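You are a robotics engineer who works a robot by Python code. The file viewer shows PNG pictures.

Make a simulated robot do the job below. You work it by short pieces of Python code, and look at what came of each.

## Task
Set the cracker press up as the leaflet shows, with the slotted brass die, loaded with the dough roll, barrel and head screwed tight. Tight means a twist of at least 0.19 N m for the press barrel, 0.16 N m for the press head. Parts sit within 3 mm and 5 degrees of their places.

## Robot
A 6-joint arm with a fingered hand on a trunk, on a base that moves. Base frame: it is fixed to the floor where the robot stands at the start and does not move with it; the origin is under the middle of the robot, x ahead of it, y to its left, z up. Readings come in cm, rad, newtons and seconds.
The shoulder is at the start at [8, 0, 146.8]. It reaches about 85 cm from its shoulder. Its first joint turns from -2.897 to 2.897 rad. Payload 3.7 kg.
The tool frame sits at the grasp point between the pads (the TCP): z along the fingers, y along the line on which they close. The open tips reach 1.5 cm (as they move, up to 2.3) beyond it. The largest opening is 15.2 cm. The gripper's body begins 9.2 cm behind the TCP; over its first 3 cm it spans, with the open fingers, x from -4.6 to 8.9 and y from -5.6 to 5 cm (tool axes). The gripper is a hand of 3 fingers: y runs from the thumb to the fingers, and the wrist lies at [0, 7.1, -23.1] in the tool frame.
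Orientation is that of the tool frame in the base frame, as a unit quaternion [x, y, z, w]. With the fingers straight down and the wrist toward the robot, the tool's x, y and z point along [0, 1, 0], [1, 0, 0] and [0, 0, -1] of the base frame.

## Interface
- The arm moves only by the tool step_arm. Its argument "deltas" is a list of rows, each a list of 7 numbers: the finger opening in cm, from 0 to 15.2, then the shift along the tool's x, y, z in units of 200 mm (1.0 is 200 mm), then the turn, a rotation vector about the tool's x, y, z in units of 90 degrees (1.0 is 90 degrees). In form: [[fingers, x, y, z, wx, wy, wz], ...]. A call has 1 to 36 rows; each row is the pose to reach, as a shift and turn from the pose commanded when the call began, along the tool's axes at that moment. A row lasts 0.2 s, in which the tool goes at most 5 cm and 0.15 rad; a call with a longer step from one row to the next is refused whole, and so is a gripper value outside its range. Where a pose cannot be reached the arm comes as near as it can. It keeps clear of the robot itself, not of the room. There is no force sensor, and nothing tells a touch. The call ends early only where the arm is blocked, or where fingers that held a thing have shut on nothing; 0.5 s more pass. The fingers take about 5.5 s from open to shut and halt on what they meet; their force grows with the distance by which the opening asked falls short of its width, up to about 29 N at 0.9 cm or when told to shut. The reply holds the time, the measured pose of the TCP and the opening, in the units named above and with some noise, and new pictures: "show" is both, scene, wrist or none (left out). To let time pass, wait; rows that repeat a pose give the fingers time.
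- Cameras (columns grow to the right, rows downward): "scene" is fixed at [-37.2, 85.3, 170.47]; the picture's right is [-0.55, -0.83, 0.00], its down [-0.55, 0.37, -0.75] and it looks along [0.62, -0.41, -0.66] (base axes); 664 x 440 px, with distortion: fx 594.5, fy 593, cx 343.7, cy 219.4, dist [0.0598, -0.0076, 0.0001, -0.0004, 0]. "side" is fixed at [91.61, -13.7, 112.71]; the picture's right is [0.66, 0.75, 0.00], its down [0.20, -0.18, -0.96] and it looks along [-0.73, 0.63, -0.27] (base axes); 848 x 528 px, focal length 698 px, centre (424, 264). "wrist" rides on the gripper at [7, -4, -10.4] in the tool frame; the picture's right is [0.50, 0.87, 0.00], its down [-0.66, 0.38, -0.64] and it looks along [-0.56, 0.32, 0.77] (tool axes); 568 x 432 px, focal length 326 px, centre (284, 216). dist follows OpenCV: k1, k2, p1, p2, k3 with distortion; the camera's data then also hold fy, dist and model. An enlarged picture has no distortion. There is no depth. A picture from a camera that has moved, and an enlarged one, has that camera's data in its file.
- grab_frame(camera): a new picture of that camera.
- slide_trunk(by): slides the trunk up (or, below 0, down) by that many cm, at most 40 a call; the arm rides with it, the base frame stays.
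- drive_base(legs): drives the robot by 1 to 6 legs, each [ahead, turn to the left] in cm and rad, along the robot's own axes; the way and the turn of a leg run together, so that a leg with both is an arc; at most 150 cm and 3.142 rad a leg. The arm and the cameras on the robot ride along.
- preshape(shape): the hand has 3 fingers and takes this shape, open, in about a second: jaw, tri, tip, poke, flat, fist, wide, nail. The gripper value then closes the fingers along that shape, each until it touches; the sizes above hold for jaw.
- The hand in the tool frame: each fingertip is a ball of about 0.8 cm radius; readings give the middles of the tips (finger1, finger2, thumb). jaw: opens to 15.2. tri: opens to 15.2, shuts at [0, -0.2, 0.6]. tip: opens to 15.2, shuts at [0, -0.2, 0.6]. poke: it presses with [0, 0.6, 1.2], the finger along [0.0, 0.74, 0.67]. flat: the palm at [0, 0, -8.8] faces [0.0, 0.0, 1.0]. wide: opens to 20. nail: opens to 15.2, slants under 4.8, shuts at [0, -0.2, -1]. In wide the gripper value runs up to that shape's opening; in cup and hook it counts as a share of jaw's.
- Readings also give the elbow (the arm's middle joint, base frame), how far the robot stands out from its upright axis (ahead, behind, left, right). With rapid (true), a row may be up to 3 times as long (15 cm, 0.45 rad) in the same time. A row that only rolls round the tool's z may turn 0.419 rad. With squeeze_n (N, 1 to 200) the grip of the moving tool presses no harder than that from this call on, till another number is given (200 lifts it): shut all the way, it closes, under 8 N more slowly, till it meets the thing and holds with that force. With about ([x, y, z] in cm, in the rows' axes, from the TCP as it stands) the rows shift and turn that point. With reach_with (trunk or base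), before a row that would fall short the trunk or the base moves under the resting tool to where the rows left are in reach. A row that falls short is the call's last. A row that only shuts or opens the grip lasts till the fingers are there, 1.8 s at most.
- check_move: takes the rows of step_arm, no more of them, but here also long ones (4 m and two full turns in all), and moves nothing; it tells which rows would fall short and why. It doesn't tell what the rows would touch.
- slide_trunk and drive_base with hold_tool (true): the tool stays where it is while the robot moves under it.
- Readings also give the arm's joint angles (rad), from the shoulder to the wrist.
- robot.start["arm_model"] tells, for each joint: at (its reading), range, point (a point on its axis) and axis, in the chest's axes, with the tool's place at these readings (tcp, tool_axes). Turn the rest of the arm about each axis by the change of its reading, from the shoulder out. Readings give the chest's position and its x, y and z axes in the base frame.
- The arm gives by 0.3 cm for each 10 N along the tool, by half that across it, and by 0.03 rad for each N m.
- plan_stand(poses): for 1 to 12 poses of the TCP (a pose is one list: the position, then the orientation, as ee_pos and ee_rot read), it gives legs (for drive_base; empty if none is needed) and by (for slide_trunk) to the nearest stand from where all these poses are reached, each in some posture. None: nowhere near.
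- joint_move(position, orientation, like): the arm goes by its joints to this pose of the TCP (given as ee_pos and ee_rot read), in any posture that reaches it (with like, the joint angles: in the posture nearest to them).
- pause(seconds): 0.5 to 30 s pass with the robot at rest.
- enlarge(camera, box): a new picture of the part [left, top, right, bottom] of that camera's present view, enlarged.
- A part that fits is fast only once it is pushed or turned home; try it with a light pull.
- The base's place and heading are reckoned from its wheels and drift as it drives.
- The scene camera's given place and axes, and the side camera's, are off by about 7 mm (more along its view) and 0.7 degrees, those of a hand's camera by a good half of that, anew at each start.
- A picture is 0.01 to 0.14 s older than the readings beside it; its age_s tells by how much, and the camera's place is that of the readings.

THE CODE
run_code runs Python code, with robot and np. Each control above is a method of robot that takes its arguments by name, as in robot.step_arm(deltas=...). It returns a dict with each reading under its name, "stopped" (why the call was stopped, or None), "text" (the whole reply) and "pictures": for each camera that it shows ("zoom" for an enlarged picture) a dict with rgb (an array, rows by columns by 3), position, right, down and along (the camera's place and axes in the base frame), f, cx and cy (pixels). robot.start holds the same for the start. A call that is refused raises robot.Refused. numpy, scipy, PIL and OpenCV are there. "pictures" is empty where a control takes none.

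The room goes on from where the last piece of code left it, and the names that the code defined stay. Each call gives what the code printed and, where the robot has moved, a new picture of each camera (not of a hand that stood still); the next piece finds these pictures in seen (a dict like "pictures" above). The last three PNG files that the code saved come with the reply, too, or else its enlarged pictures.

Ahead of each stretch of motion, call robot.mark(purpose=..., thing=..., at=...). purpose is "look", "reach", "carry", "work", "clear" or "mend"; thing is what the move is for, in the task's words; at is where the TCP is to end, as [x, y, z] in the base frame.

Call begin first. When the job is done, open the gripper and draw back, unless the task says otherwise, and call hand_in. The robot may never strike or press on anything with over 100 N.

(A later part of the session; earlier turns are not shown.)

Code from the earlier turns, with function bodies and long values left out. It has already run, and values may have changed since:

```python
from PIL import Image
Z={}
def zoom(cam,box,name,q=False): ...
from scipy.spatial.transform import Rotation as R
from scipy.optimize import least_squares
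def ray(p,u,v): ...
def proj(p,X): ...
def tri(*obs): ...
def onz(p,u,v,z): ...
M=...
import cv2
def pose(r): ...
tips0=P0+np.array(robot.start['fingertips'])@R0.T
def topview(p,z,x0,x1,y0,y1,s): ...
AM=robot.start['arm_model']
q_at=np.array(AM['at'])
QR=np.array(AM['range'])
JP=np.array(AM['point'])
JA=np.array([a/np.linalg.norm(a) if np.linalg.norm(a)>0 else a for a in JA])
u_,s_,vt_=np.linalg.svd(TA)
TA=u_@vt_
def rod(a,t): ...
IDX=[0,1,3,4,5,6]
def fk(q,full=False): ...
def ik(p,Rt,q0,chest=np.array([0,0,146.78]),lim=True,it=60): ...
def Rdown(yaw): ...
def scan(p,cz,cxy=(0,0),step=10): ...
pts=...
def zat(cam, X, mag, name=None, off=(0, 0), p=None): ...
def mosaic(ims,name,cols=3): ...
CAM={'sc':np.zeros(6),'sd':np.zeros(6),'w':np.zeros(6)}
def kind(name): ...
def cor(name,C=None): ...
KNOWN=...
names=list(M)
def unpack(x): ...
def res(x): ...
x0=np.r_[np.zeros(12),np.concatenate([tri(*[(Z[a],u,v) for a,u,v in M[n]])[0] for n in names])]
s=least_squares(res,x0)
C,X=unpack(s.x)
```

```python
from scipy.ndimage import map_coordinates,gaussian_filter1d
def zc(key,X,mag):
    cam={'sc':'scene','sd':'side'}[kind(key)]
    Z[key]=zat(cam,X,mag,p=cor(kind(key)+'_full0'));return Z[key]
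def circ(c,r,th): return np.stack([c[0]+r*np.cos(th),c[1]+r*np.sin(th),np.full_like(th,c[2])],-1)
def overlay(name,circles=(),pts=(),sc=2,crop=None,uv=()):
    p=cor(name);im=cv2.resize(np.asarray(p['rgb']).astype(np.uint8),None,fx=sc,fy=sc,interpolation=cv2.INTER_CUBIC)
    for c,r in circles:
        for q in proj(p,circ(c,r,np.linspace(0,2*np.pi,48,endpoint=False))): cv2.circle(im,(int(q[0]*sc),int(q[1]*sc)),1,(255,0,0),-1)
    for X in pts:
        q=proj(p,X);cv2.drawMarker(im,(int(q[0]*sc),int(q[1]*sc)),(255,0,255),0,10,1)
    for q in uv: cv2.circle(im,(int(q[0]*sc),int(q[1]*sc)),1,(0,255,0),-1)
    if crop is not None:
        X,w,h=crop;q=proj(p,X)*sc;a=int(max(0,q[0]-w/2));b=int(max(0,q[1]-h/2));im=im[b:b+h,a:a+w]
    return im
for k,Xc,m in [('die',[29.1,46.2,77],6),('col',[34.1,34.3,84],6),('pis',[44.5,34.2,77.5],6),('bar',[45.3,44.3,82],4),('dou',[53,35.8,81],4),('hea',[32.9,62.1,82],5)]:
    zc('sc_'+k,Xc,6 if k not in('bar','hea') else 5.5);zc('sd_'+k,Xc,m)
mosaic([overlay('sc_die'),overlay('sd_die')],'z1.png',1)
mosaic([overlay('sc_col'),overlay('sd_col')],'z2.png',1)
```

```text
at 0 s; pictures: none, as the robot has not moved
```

View /workdir/runs/start0/z1.png

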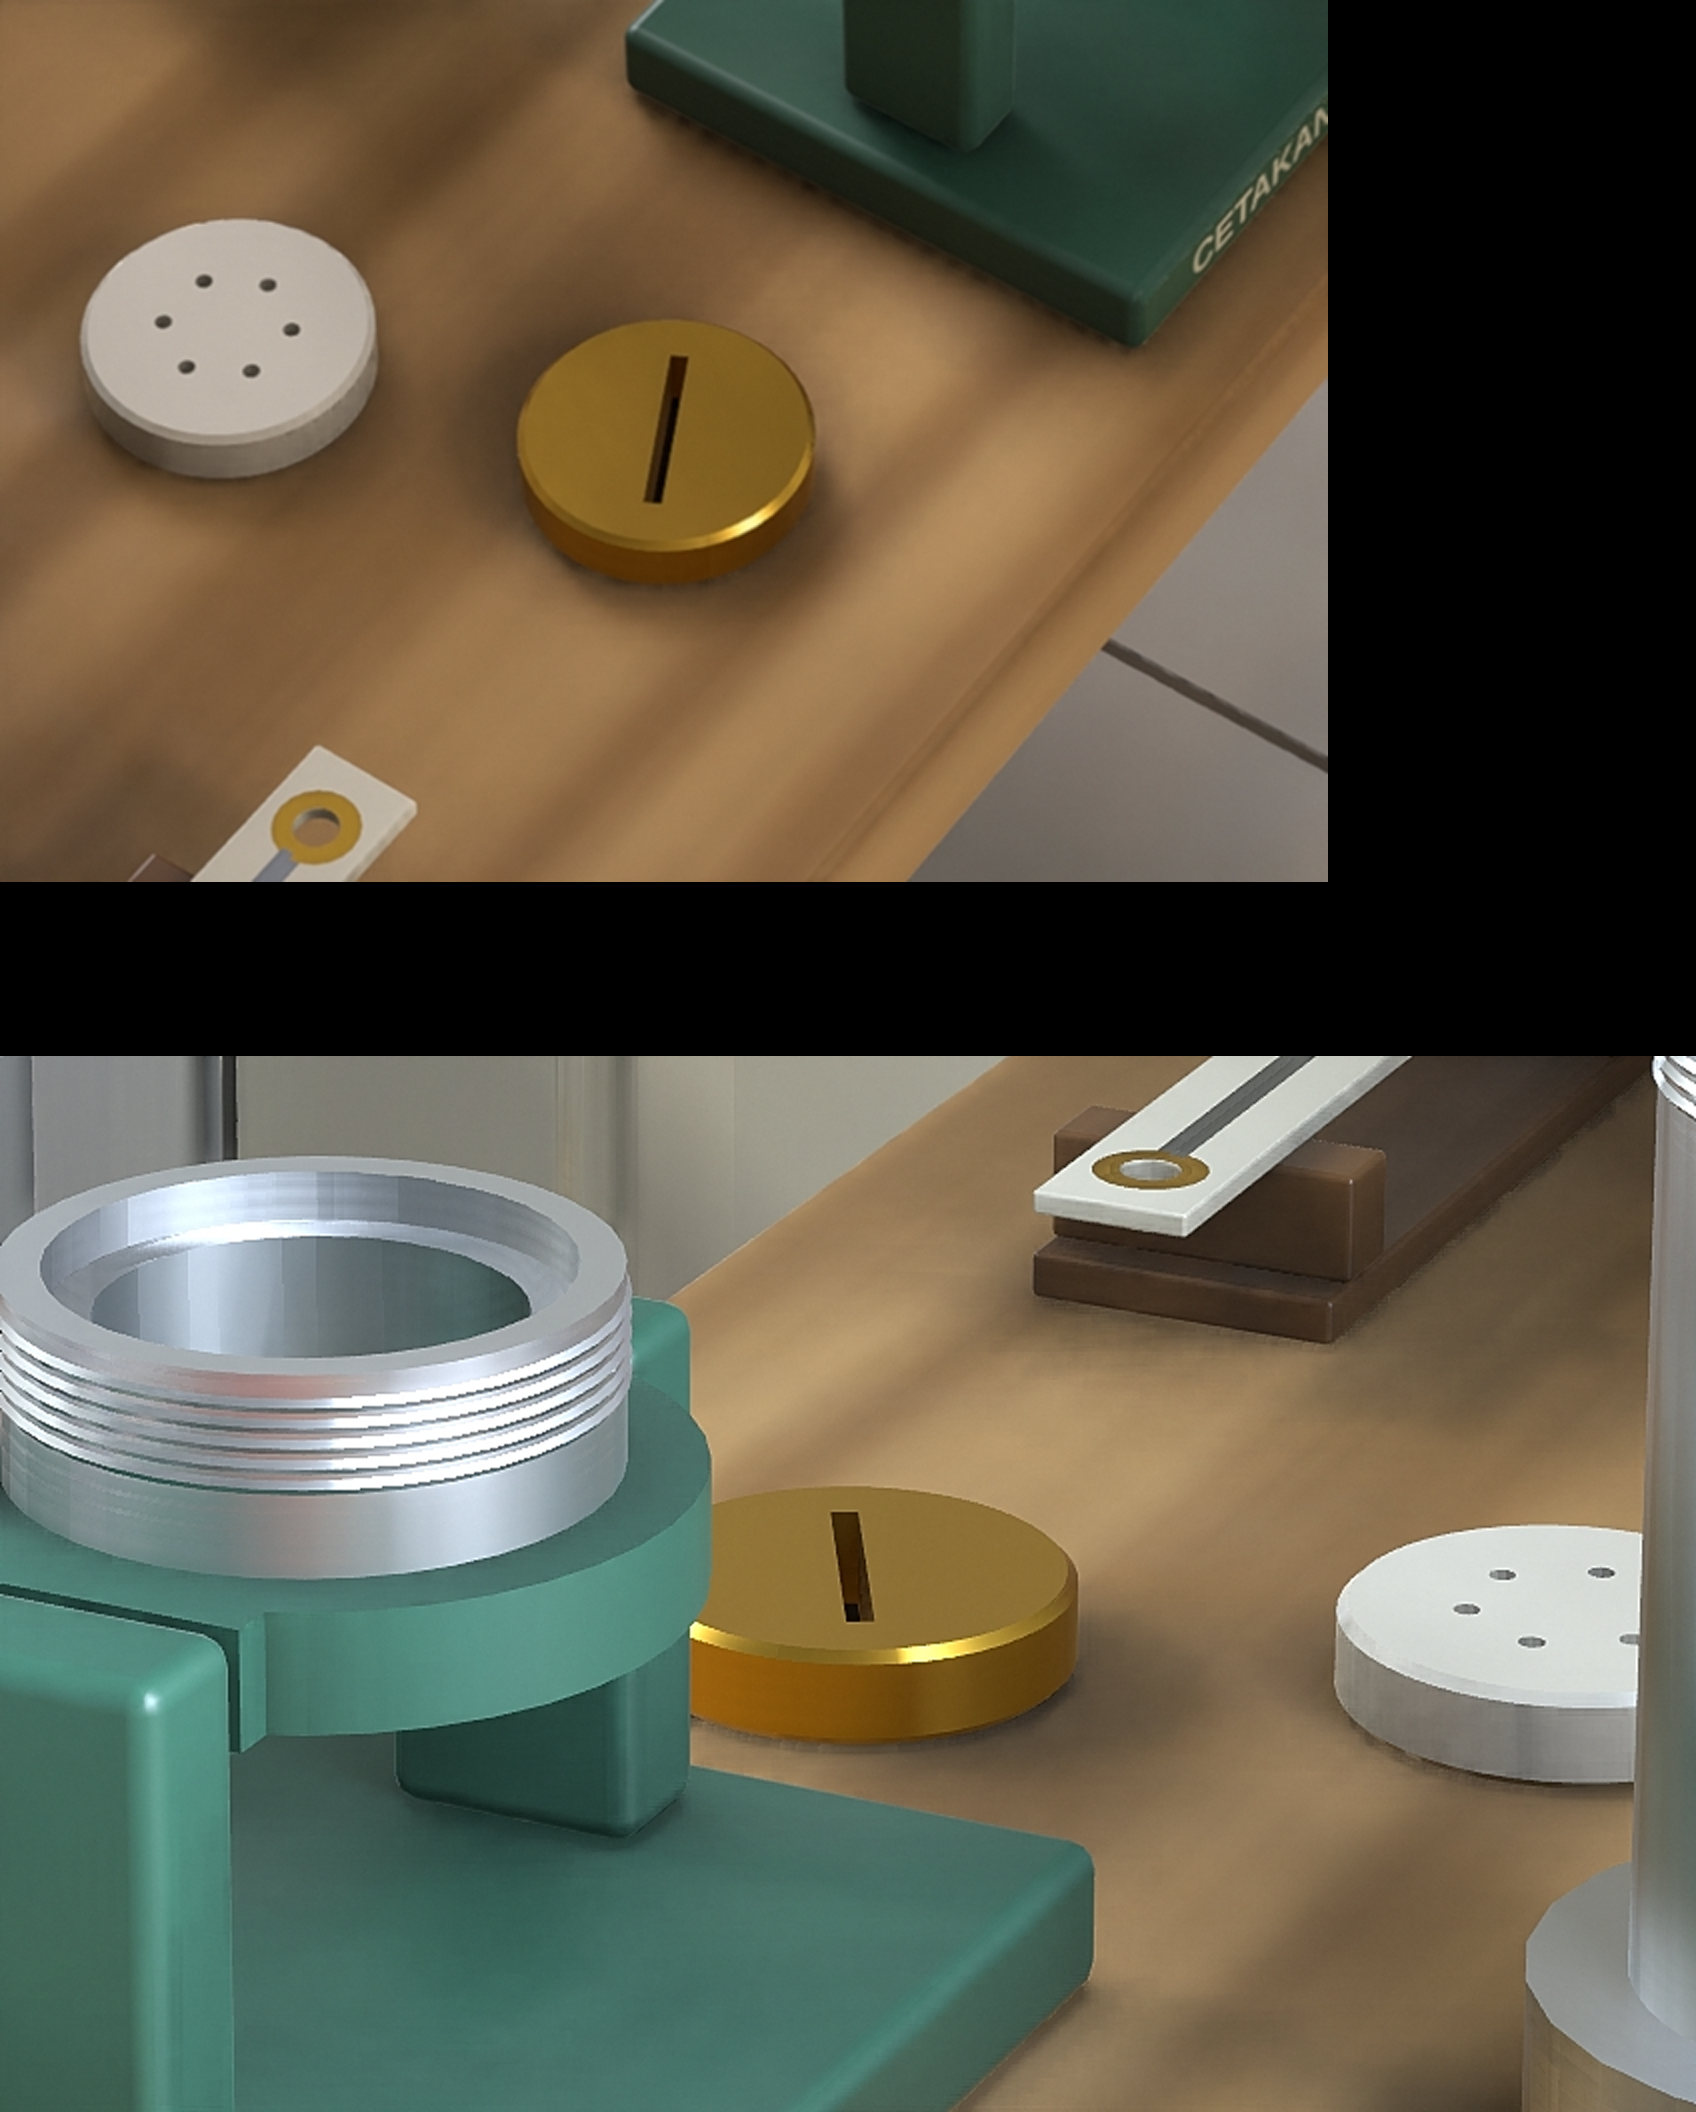

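View /workdir/runs/start0/z2.png

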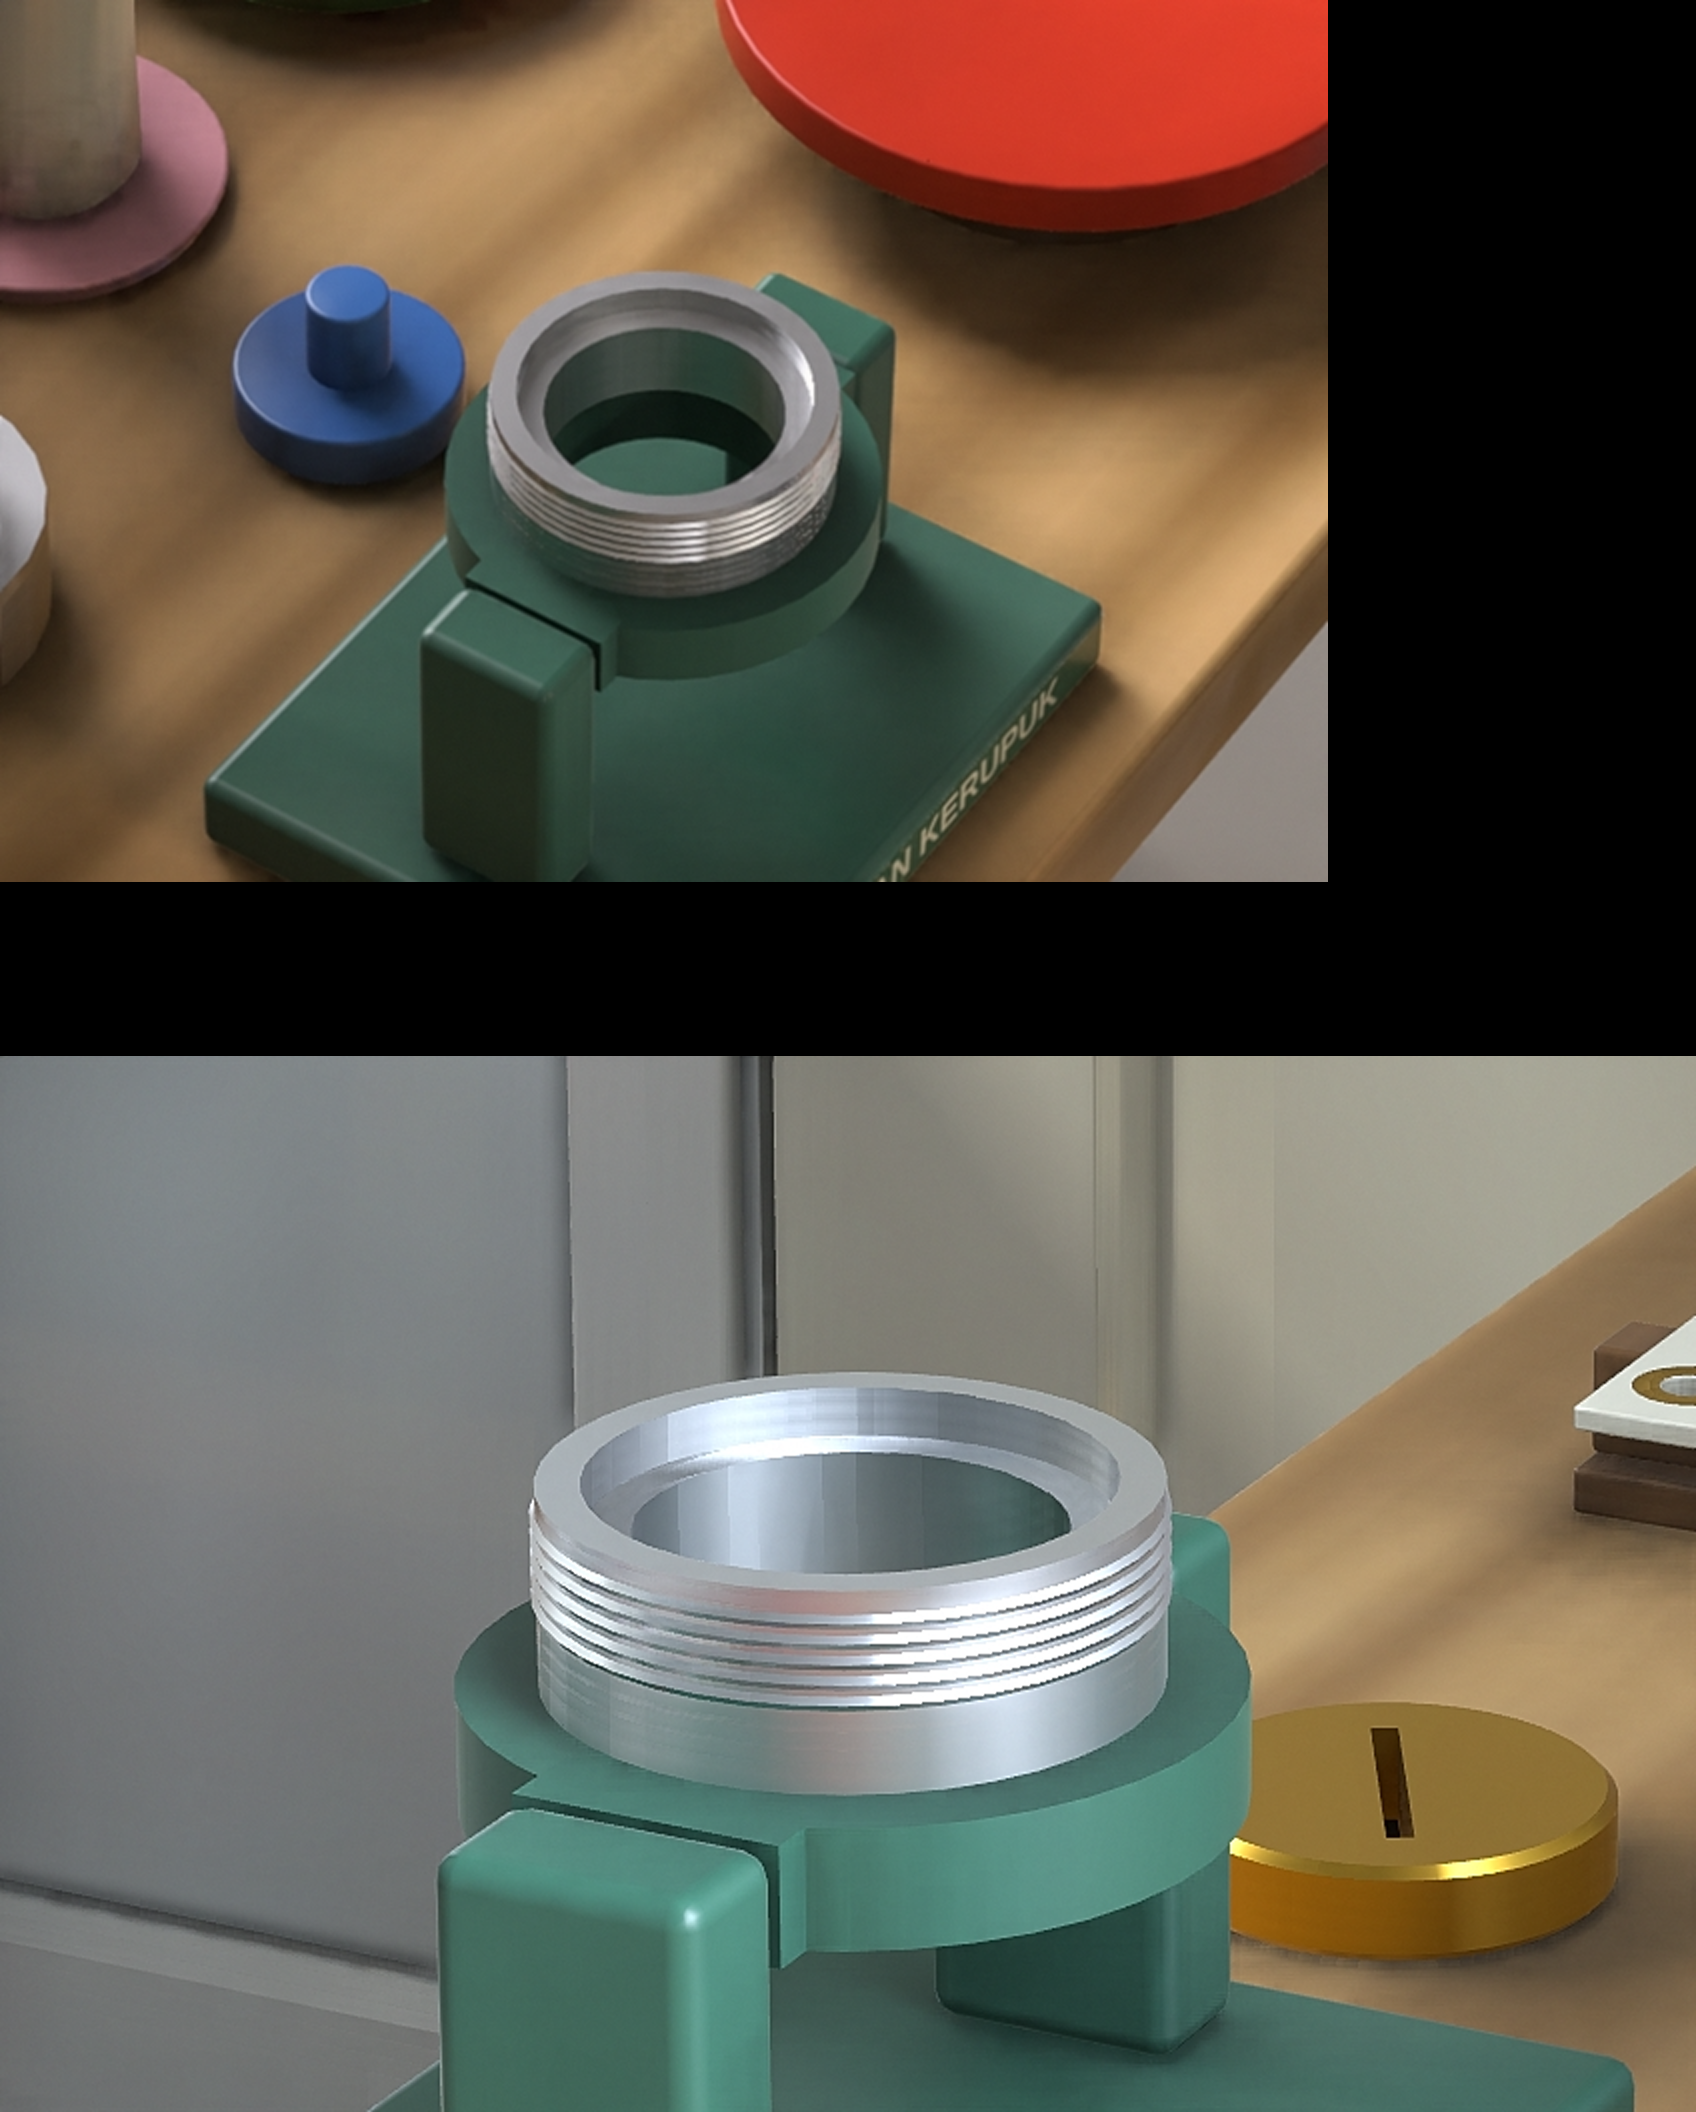

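```python
for z in (92,97):
    for d in (34,38,42,44,46,48,50,54):
        print(z,d,*scan([8+d,0,z],147.5))
# rectify leaflet
Z['sc_leaf']=zoom('scene',[105,55,315,280],None)
Z['sc_leaf2']=zoom('scene',[150,105,260,195],None)
a=onz(cor('sc_all'),186,277,76.2);b=onz(cor('sc_all'),308,174,76.2);print(a,b,np.linalg.norm(a-b))
e1=(b-a)/np.linalg.norm(b-a);nh=np.array([-e1[1],e1[0],0])
o,d=ray(cor('sc_all'),252.5,62.5);t=((b-o)@e1)/(d@e1);top=o+t*d;print(top,top-b)
e2=(top-b)/np.linalg.norm(top-b);Hh=np.linalg.norm(top-b)
def rect(name,u0,u1,v0,v1,s):
    U,V=np.meshgrid(np.arange(u0,u1,1/s),np.arange(v1,v0,-1/s))
    uv=proj(cor(name),a+U[...,None]*e1+V[...,None]*e2).astype(np.float32)
    return cv2.remap(np.asarray(Z[name]['rgb']).astype(np.uint8),uv[...,0],uv[...,1],cv2.INTER_CUBIC)
Image.fromarray(rect('sc_leaf',0,np.linalg.norm(a-b),0,Hh,18)).save('z1.png')
Image.fromarray(rect('sc_leaf2',8,26,14,30,40)).save('z2.png')
LEAF=(a.copy(),b.copy(),top.copy())
```

```text
92 34 0 .##########...............##########.
92 38 0 .###########.............###########.
92 42 0 .#############.........#############.
92 44 0 .###################################.
92 46 0 .#############.........#############.
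92 48 0 .###########.............###########.
92 50 0 .#########.................#########.
92 54 0 .######.......................######.
97 34 0 .#########.................#########.
97 38 0 .#########.................#########.
97 42 0 .##########...............##########.
97 44 0 .###########.............###########.
97 46 0 .############...........############.
97 48 0 .##############.......##############.
97 50 0 .############...........############.
97 54 0 .########...................########.
[50.82 65.26 76.2 ] [66.176 26.206 76.2  ] 41.964746822866175
[ 80.019  31.649 102.239] [13.843  5.443 26.039]
at 0 s; pictures: z1.png, z2.png
```

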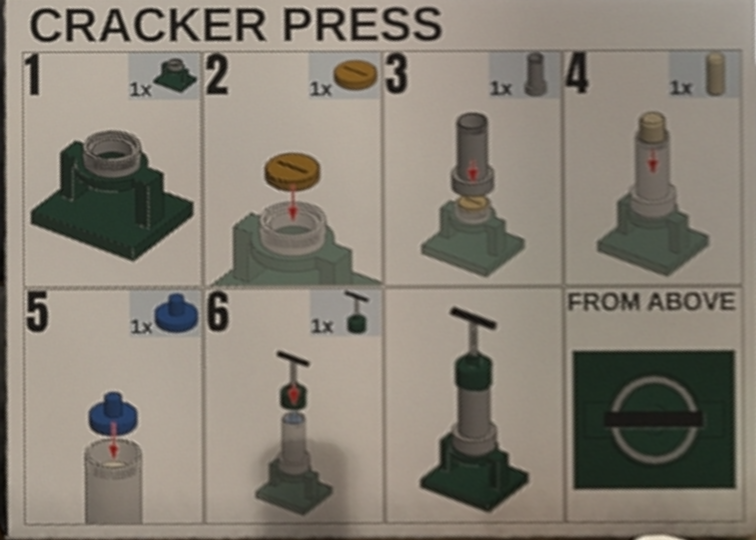

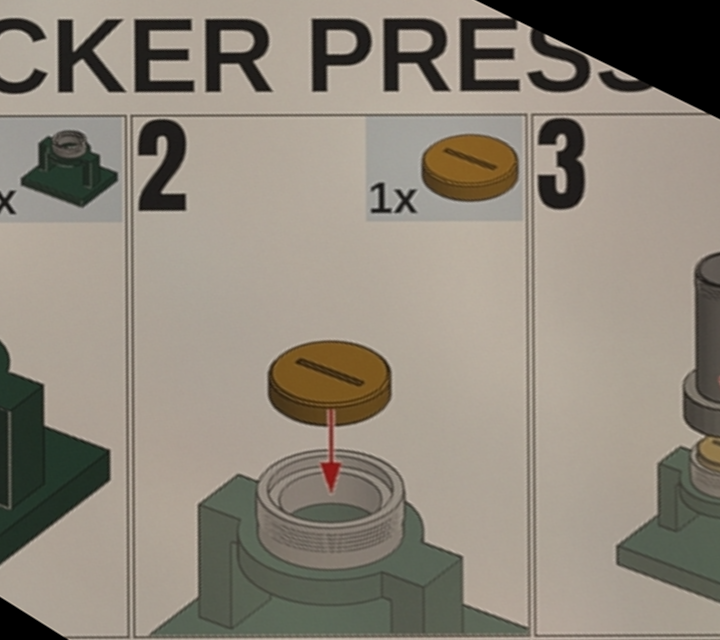

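```python
from scipy.interpolate import CubicSpline,PchipInterpolator
from scipy.spatial.transform import Slerp
ST={'r':robot.start,'g':15.2}
def yawof(Rm): return float(np.degrees(np.arctan2(Rm[1,1],Rm[0,1])))
def upd(r,quiet=False):
    ST['r']=r;P,Rm=pose(r)
    if not quiet: print('t',r['time'],'P',P,'yaw %.1f'%yawof(Rm),'tilt',Rm[:2,2].round(4),'w',r['grip_width'],'cz',r['chest position'][2],'stop',r['stopped'],'\n  q',r['joint angles'],'tips',r['fingertips'])
    return r
def rows_to(Ps,Rs,gs,base=None):
    P,Rm=base or pose(ST['r']);out=[]
    for p,r_,g in zip(Ps,Rs,gs):
        out.append([float(g)]+[float(v) for v in Rm.T@(p-P)/20]+[float(v) for v in R.from_matrix(Rm.T@r_).as_rotvec()/(np.pi/2)])
    return out
def ease(n,a=0.25):
    t=np.linspace(0,1,401);v=np.minimum(1,np.minimum(t,1-t)/a);v=np.sin(v*np.pi/2);s=np.r_[0,np.cumsum((v[1:]+v[:-1])/2)];s/=s[-1]
    return np.interp(np.arange(1,n+1)/n,t,s)
def plan(wps,g=None,v=15,w=0.55,n=None,base=None,gspan=(0,0.9)):
    # wps: [(pos,yaw)], smooth path from the present pose
    P,Rm=base or pose(ST['r']);y0=yawof(Rm)
    y0+=360*np.round((wps[0][1]-y0)/360)
    K=np.array([np.r_[P,y0]]+[np.r_[p,y] for p,y in wps])
    dt=np.hypot(np.linalg.norm(np.diff(K[:,:3],axis=0),axis=1)/v,np.radians(np.abs(np.diff(K[:,3])))/w)+1e-6
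    T=np.r_[0,np.cumsum(dt)]
    f=PchipInterpolator(T,K) 
    if n is None: n=int(min(36,max(2,np.ceil(T[-1]*1.2/0.2))))
    s=ease(n);Q=f(s*T[-1])
    tilt=R.from_matrix(Rm@Rdown(y0).T).as_rotvec()
    Rs=[R.from_rotvec(tilt*(1-si)).as_matrix()@Rdown(y) for y,si in zip(Q[:,3],s)]
    g0=ST['g'];g=g0 if g is None else g
    gs=g0+(g-g0)*np.clip((np.arange(1,n+1)/n-gspan[0])/(gspan[1]-gspan[0]),0,1)
    return rows_to(Q[:,:3],Rs,gs,(P,Rm))
def run(rows,**kw):
    r=robot.step_arm(deltas=rows,**kw);ST['g']=rows[-1][0];return upd(r)
def go(wps,g=None,v=15,w=0.55,n=None,base=None,gspan=(0,0.9),**kw): return run(plan(wps,g,v,w,n,base,gspan),**kw)
def chk(rows):
    r=robot.check_move(deltas=rows);print(len(rows),r['text'][:600]);return r
rows=plan([([31.5,10,88],-5),([29.8,28,96],-28),([29.1,46.2,97],-50)],g=6.6)
chk(rows);print(np.array(rows)[:8]*[1,20,20,20,90,90,90])
```

```text
22 would fall short: row 2, 3, 4, 5, 6, 7, 8, 9, 10, 11, 12, 13, 14, 15, 16, 17, 18 (row 2: joint 5 at its end (1 is at the shoulder); short by 1.1 cm and 0.0 rad; another posture of the arm reaches the last pose; with reach_with the robot looks for a place from which the rows are in reach)
fingertips at the last pose, as now bent (base frame): [[37.3, 47.8, 96.4], [26.1, 38.4, 96.4], [23.6, 52.7, 96.4]]
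[[ 14.766   0.149  -0.038  -0.422   0.001  -0.001   0.149]
 [ 14.331   0.605  -0.148  -1.652   0.002  -0.003   0.617]
 [ 13.897   1.388  -0.32   -3.541   0.005  -0.006   1.457]
 [ 13.463   2.51   -0.537  -5.763   0.009  -0.009   2.708]
 [ 13.028   3.953  -0.778  -7.814   0.013  -0.014   4.357]
 [ 12.594   5.682  -1.025  -9.387   0.017  -0.019   6.397]
 [ 12.16    7.708  -1.28  -10.852   0.021  -0.024   8.918]
 [ 11.725   9.972  -1.537 -12.203   0.024  -0.03   11.819]]
at 0 s; pictures: scene, wrist, side
```

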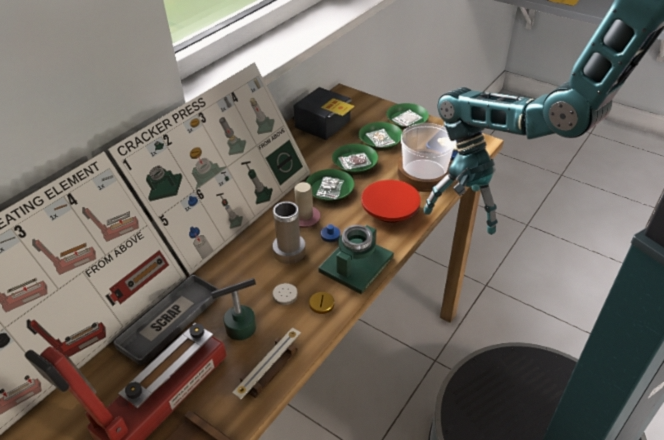

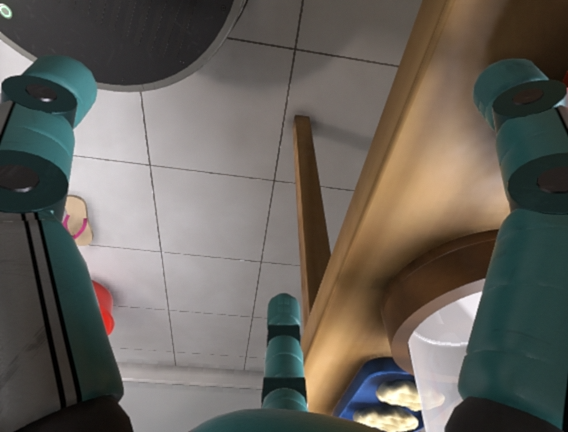

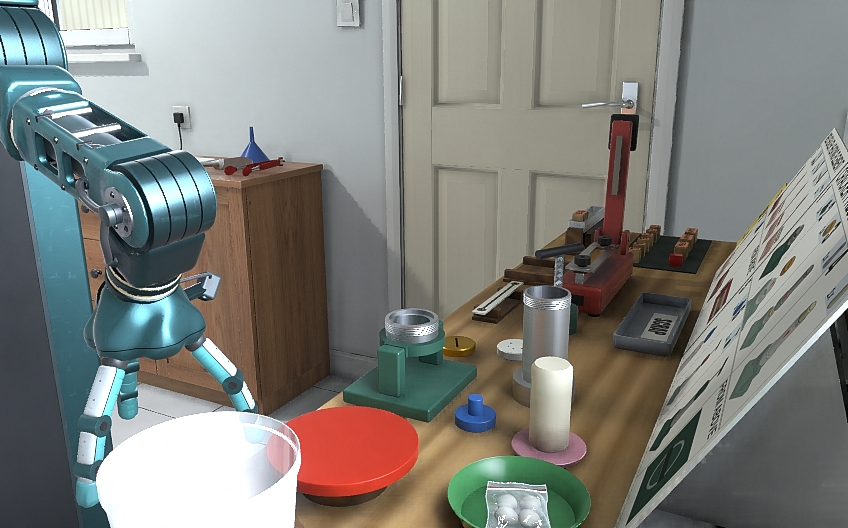

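```python
def simrows(rows,base=None,q=None,cz=None,pr=True):
    P,Rm=base or pose(ST['r']);q=np.array(ST['r']['joint angles']) if q is None else q;ch=np.array(ST['r']['chest position'],float)
    if cz: ch[2]=cz
    es=[];mg=[];dq=[]
    for r_ in rows:
        p=P+Rm@np.array(r_[1:4])*20;Rt=Rm@R.from_rotvec(np.array(r_[4:])*np.pi/2).as_matrix()
        q2,e=ik(p,Rt,q,ch);dq.append(np.abs(q2-q).max());q=q2;es.append(e);mg.append(np.minimum(q-QR[:,0],QR[:,1]-q)[IDX])
    if pr: print('n',len(rows),'maxerr %.2f'%max(es),'at',int(np.argmax(es)),'margins',np.min(mg,0),'maxdq %.2f'%max(dq),'qend',q)
    return q
for w in ([([28,8,80.2],-35),([25,22,87],-58),([27.5,38,93],-56),([29.1,46.2,94],-50)],
          [([28,9,80.5],-30),([25,24,87],-50),([29.1,46.2,93],-50)],
          [([27,11,80.5],-28),([24,26,86.5],-45),([29.1,46.2,92],-50)]):
    rows=plan(w,g=6.6);simrows(rows)
```

```text
n 26 maxerr 0.00 at 9 margins [1.853 0.997 0.847 2.164 0.027 1.059] maxdq 0.16 qend [-1.01   0.591  0.     0.985  0.673 -1.377  1.816]
n 24 maxerr 0.00 at 19 margins [1.853 1.039 0.9   2.164 0.027 1.174] maxdq 0.16 qend [-1.01   0.598  0.     0.935  0.679 -1.343  1.788]
n 23 maxerr 0.00 at 8 margins [1.853 1.061 0.845 2.165 0.027 1.195] maxdq 0.14 qend [-1.01   0.607  0.     0.879  0.686 -1.307  1.758]
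at 0 s; pictures: none, as the robot has not moved
```

```python
rows=plan([([28,9,80.5],-30),([25,24,87],-50),([29.1,46.2,93],-50)],g=6.6)
r=chk(rows)
def snap(key,save=None):
    r=robot.grab_frame(camera='wrist');Z[key]=r['pictures']['wrist'];Z[key]['tool']=pose(ST['r']);return r
if 'short' not in r['text'].split('\n')[0]:
    robot.mark(purpose='reach',thing='slotted brass die',at=[29.1,46.2,77.6])
    run(rows)
    r=snap('w1');print(r['text'])
```

```text
24 every row is in reach
fingertips at the last pose, as now bent (base frame): [[37.3, 47.8, 92.4], [26.1, 38.3, 92.4], [23.6, 52.7, 92.4]]
t 5.3 P [28.97 46.19 93.04] yaw -50.0 tilt [ 0.001 -0.004] w 6.54 cz 146.78 stop None 
  q [-1.012, 0.602, 0.0, 0.929, 0.675, -1.342, 1.791] tips [[3.54, 1.99, 0.56], [-3.51, 1.99, 0.61], [-0.01, -4.02, 0.69]]
taken
at 5 s; pictures: scene, wrist, side
```

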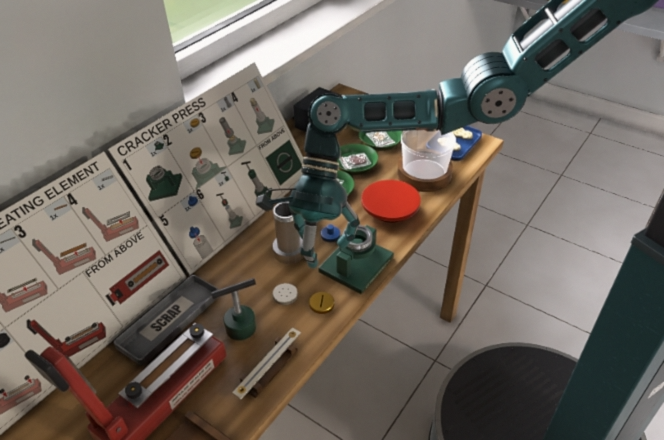

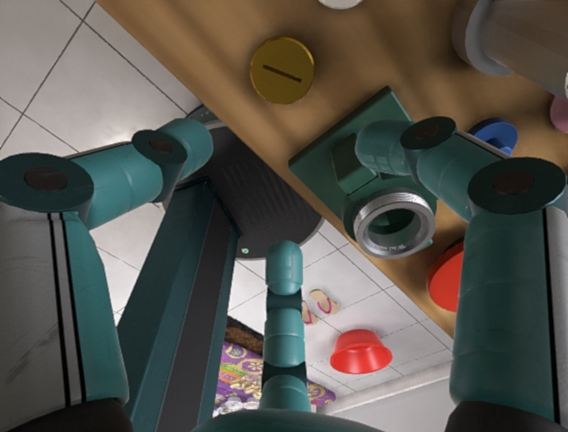

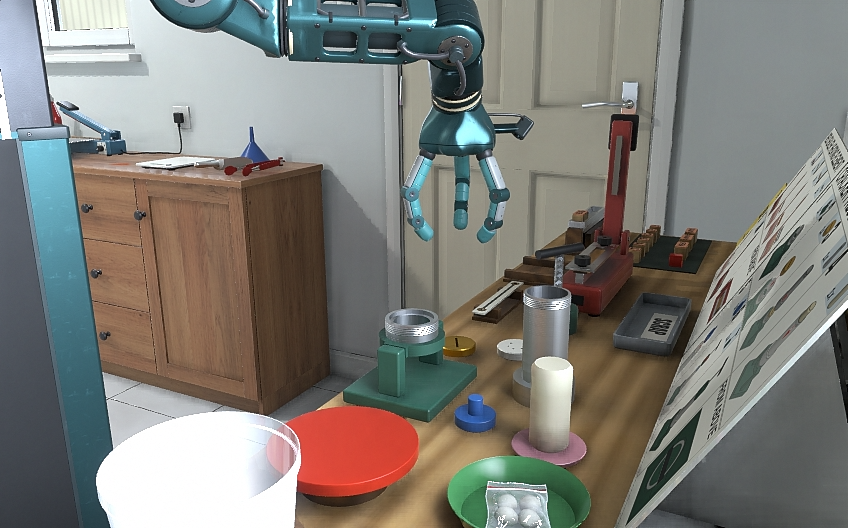

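```python
P1,R1=pose(ST['r']);tips1=P1+np.array(ST['r']['fingertips'])@R1.T
def zw(key,X,mag,base):
    Z[key]=zat('wrist',X,mag,p=cor(base));return Z[key]
zc('sd_t1',P1+[0,0,4],5);zc('sc_t1',P1+[0,0,3],6)
zw('w1_die',[29.1,46.2,77.2],4,'w1');zw('w1_col',[34.1,34.3,85],4,'w1')
for k in('w1','w1_die','w1_col'):print(Z[k]['position'],Z[k]['along'].round(5).tolist())
print(seen['wrist']['position'])
Image.fromarray(overlay('sd_t1',pts=tips1,sc=1)).save('z1.png')
Image.fromarray(overlay('sc_t1',pts=tips1,sc=1)).save('z2.png')
mosaic([overlay('w1_die',[(X['die'],2.38)],sc=1),overlay('w1_col',[(X['collar'],3.0),(X['collar'],2.55)],sc=1)],'z3.png',2)
print(proj(cor('sd_t1'),tips1),proj(cor('sc_t1'),tips1))
```

```text
[ 31.78  53.9  103.38] [-0.221, -0.6087, -0.7621]
[ 31.78  53.9  103.38] [-0.221, -0.6087, -0.7621]
[ 31.78  53.9  103.38] [-0.221, -0.6087, -0.7621]
[ 31.78  53.9  103.38]
[[554.67  466.257]
 [271.499 457.678]
 [436.811 413.936]] [[245.639 237.218]
 [464.586 283.592]
 [293.335 400.979]]
at 5 s; pictures: z1.png, z2.png, z3.png
```

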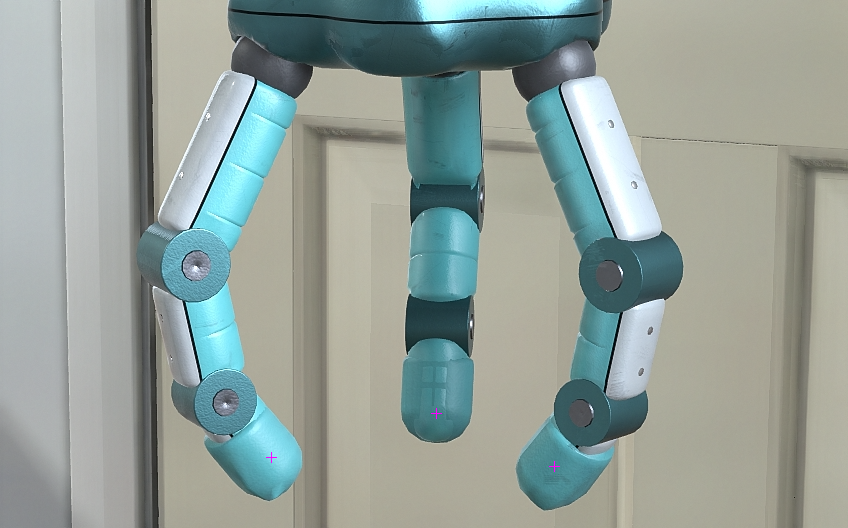

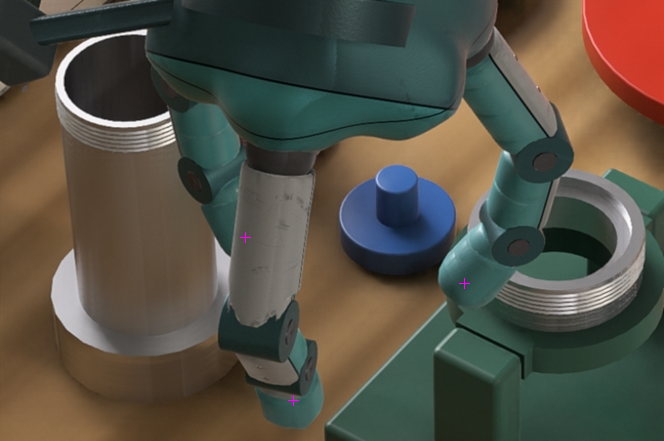

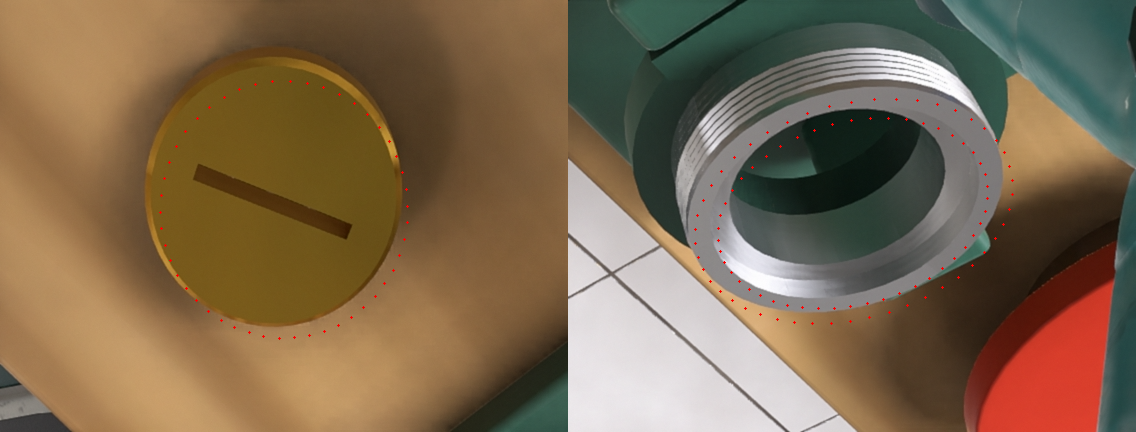

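```python
q=np.array(ST['r']['joint angles'])
for cz in (136,134.5,133):
    print(cz,ik([29.1,46.2,77.4],Rdown(-50),q,np.array([0,0,cz])),ik([34.1,34.3,89],Rdown(-73),q,np.array([0,0,cz])),ik([45.3,44.3,86],Rdown(-80),q,np.array([0,0,cz])),sep='\n  ')
upd(robot.slide_trunk(by=-12.3))
snap('w2')
P2,R2=pose(ST['r']);tips2=P2+np.array(ST['r']['fingertips'])@R2.T
zc('sd_t2',P2+[0,0,0],5);zc('sc_t2',P2+[0,0,0],6)
zw('w2_die',[29.1,46.2,77.2],2.5,'w2')
Image.fromarray(overlay('sd_t2',pts=tips2,sc=1)).save('z1.png')
Image.fromarray(overlay('sc_t2',pts=tips2,sc=1)).save('z2.png')
Image.fromarray(overlay('w2_die',[(X['die'],2.38)],pts=tips2,sc=1)).save('z3.png')
print(proj(cor('sd_t2'),tips2),proj(cor('sc_t2'),tips2))
```

```text
136
  (array([-1.009,  0.687,  0.   ,  0.571,  0.741, -1.134,  1.599]), np.float64(0.00015721589605348775))
  (array([-0.774,  0.319,  0.   ,  1.667,  0.608, -1.61 ,  2.192]), np.float64(5.798216094960233e-06))
  (array([-0.77 ,  0.872,  0.   ,  0.536,  0.652, -1.071,  1.944]), np.float64(0.00015084472179687777))
134.5
  (array([-1.009,  0.645,  0.   ,  0.717,  0.712, -1.211,  1.673]), np.float64(0.00030545670121258714))
  (array([-0.774,  0.333,  0.   ,  1.706,  0.61 , -1.652,  2.222]), np.float64(1.0689793599298165e-05))
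  (array([-0.77 ,  0.842,  0.   ,  0.659,  0.624, -1.145,  2.005]), np.float64(0.0007215489214304164))
133
  (array([-1.009,  0.619,  0.   ,  0.825,  0.694, -1.274,  1.73 ]), np.float64(2.3899468599726618e-05))
  (array([-0.774,  0.348,  0.   ,  1.742,  0.613, -1.695,  2.251]), np.float64(1.8732777659001182e-05))
  (array([-0.77 ,  0.826,  0.   ,  0.749,  0.606, -1.206,  2.052]), np.float64(0.0003325775189647357))
t 7.4 P [29.03 46.31 80.7 ] yaw -50.0 tilt [ 0.001 -0.004] w 6.54 cz 134.65 stop None 
  q [-1.011, 0.604, 0.0, 0.923, 0.677, -1.339, 1.789] tips [[3.54, 1.99, 0.56], [-3.51, 1.99, 0.61], [-0.01, -4.02, 0.69]]
[[553.746 319.741]
 [281.061 305.922]
 [440.38  238.32 ]] [[248.214 161.58 ]
 [453.325 208.254]
 [293.278 326.047]]
at 7 s; pictures: scene, wrist, side, z1.png, z2.png, z3.png
```

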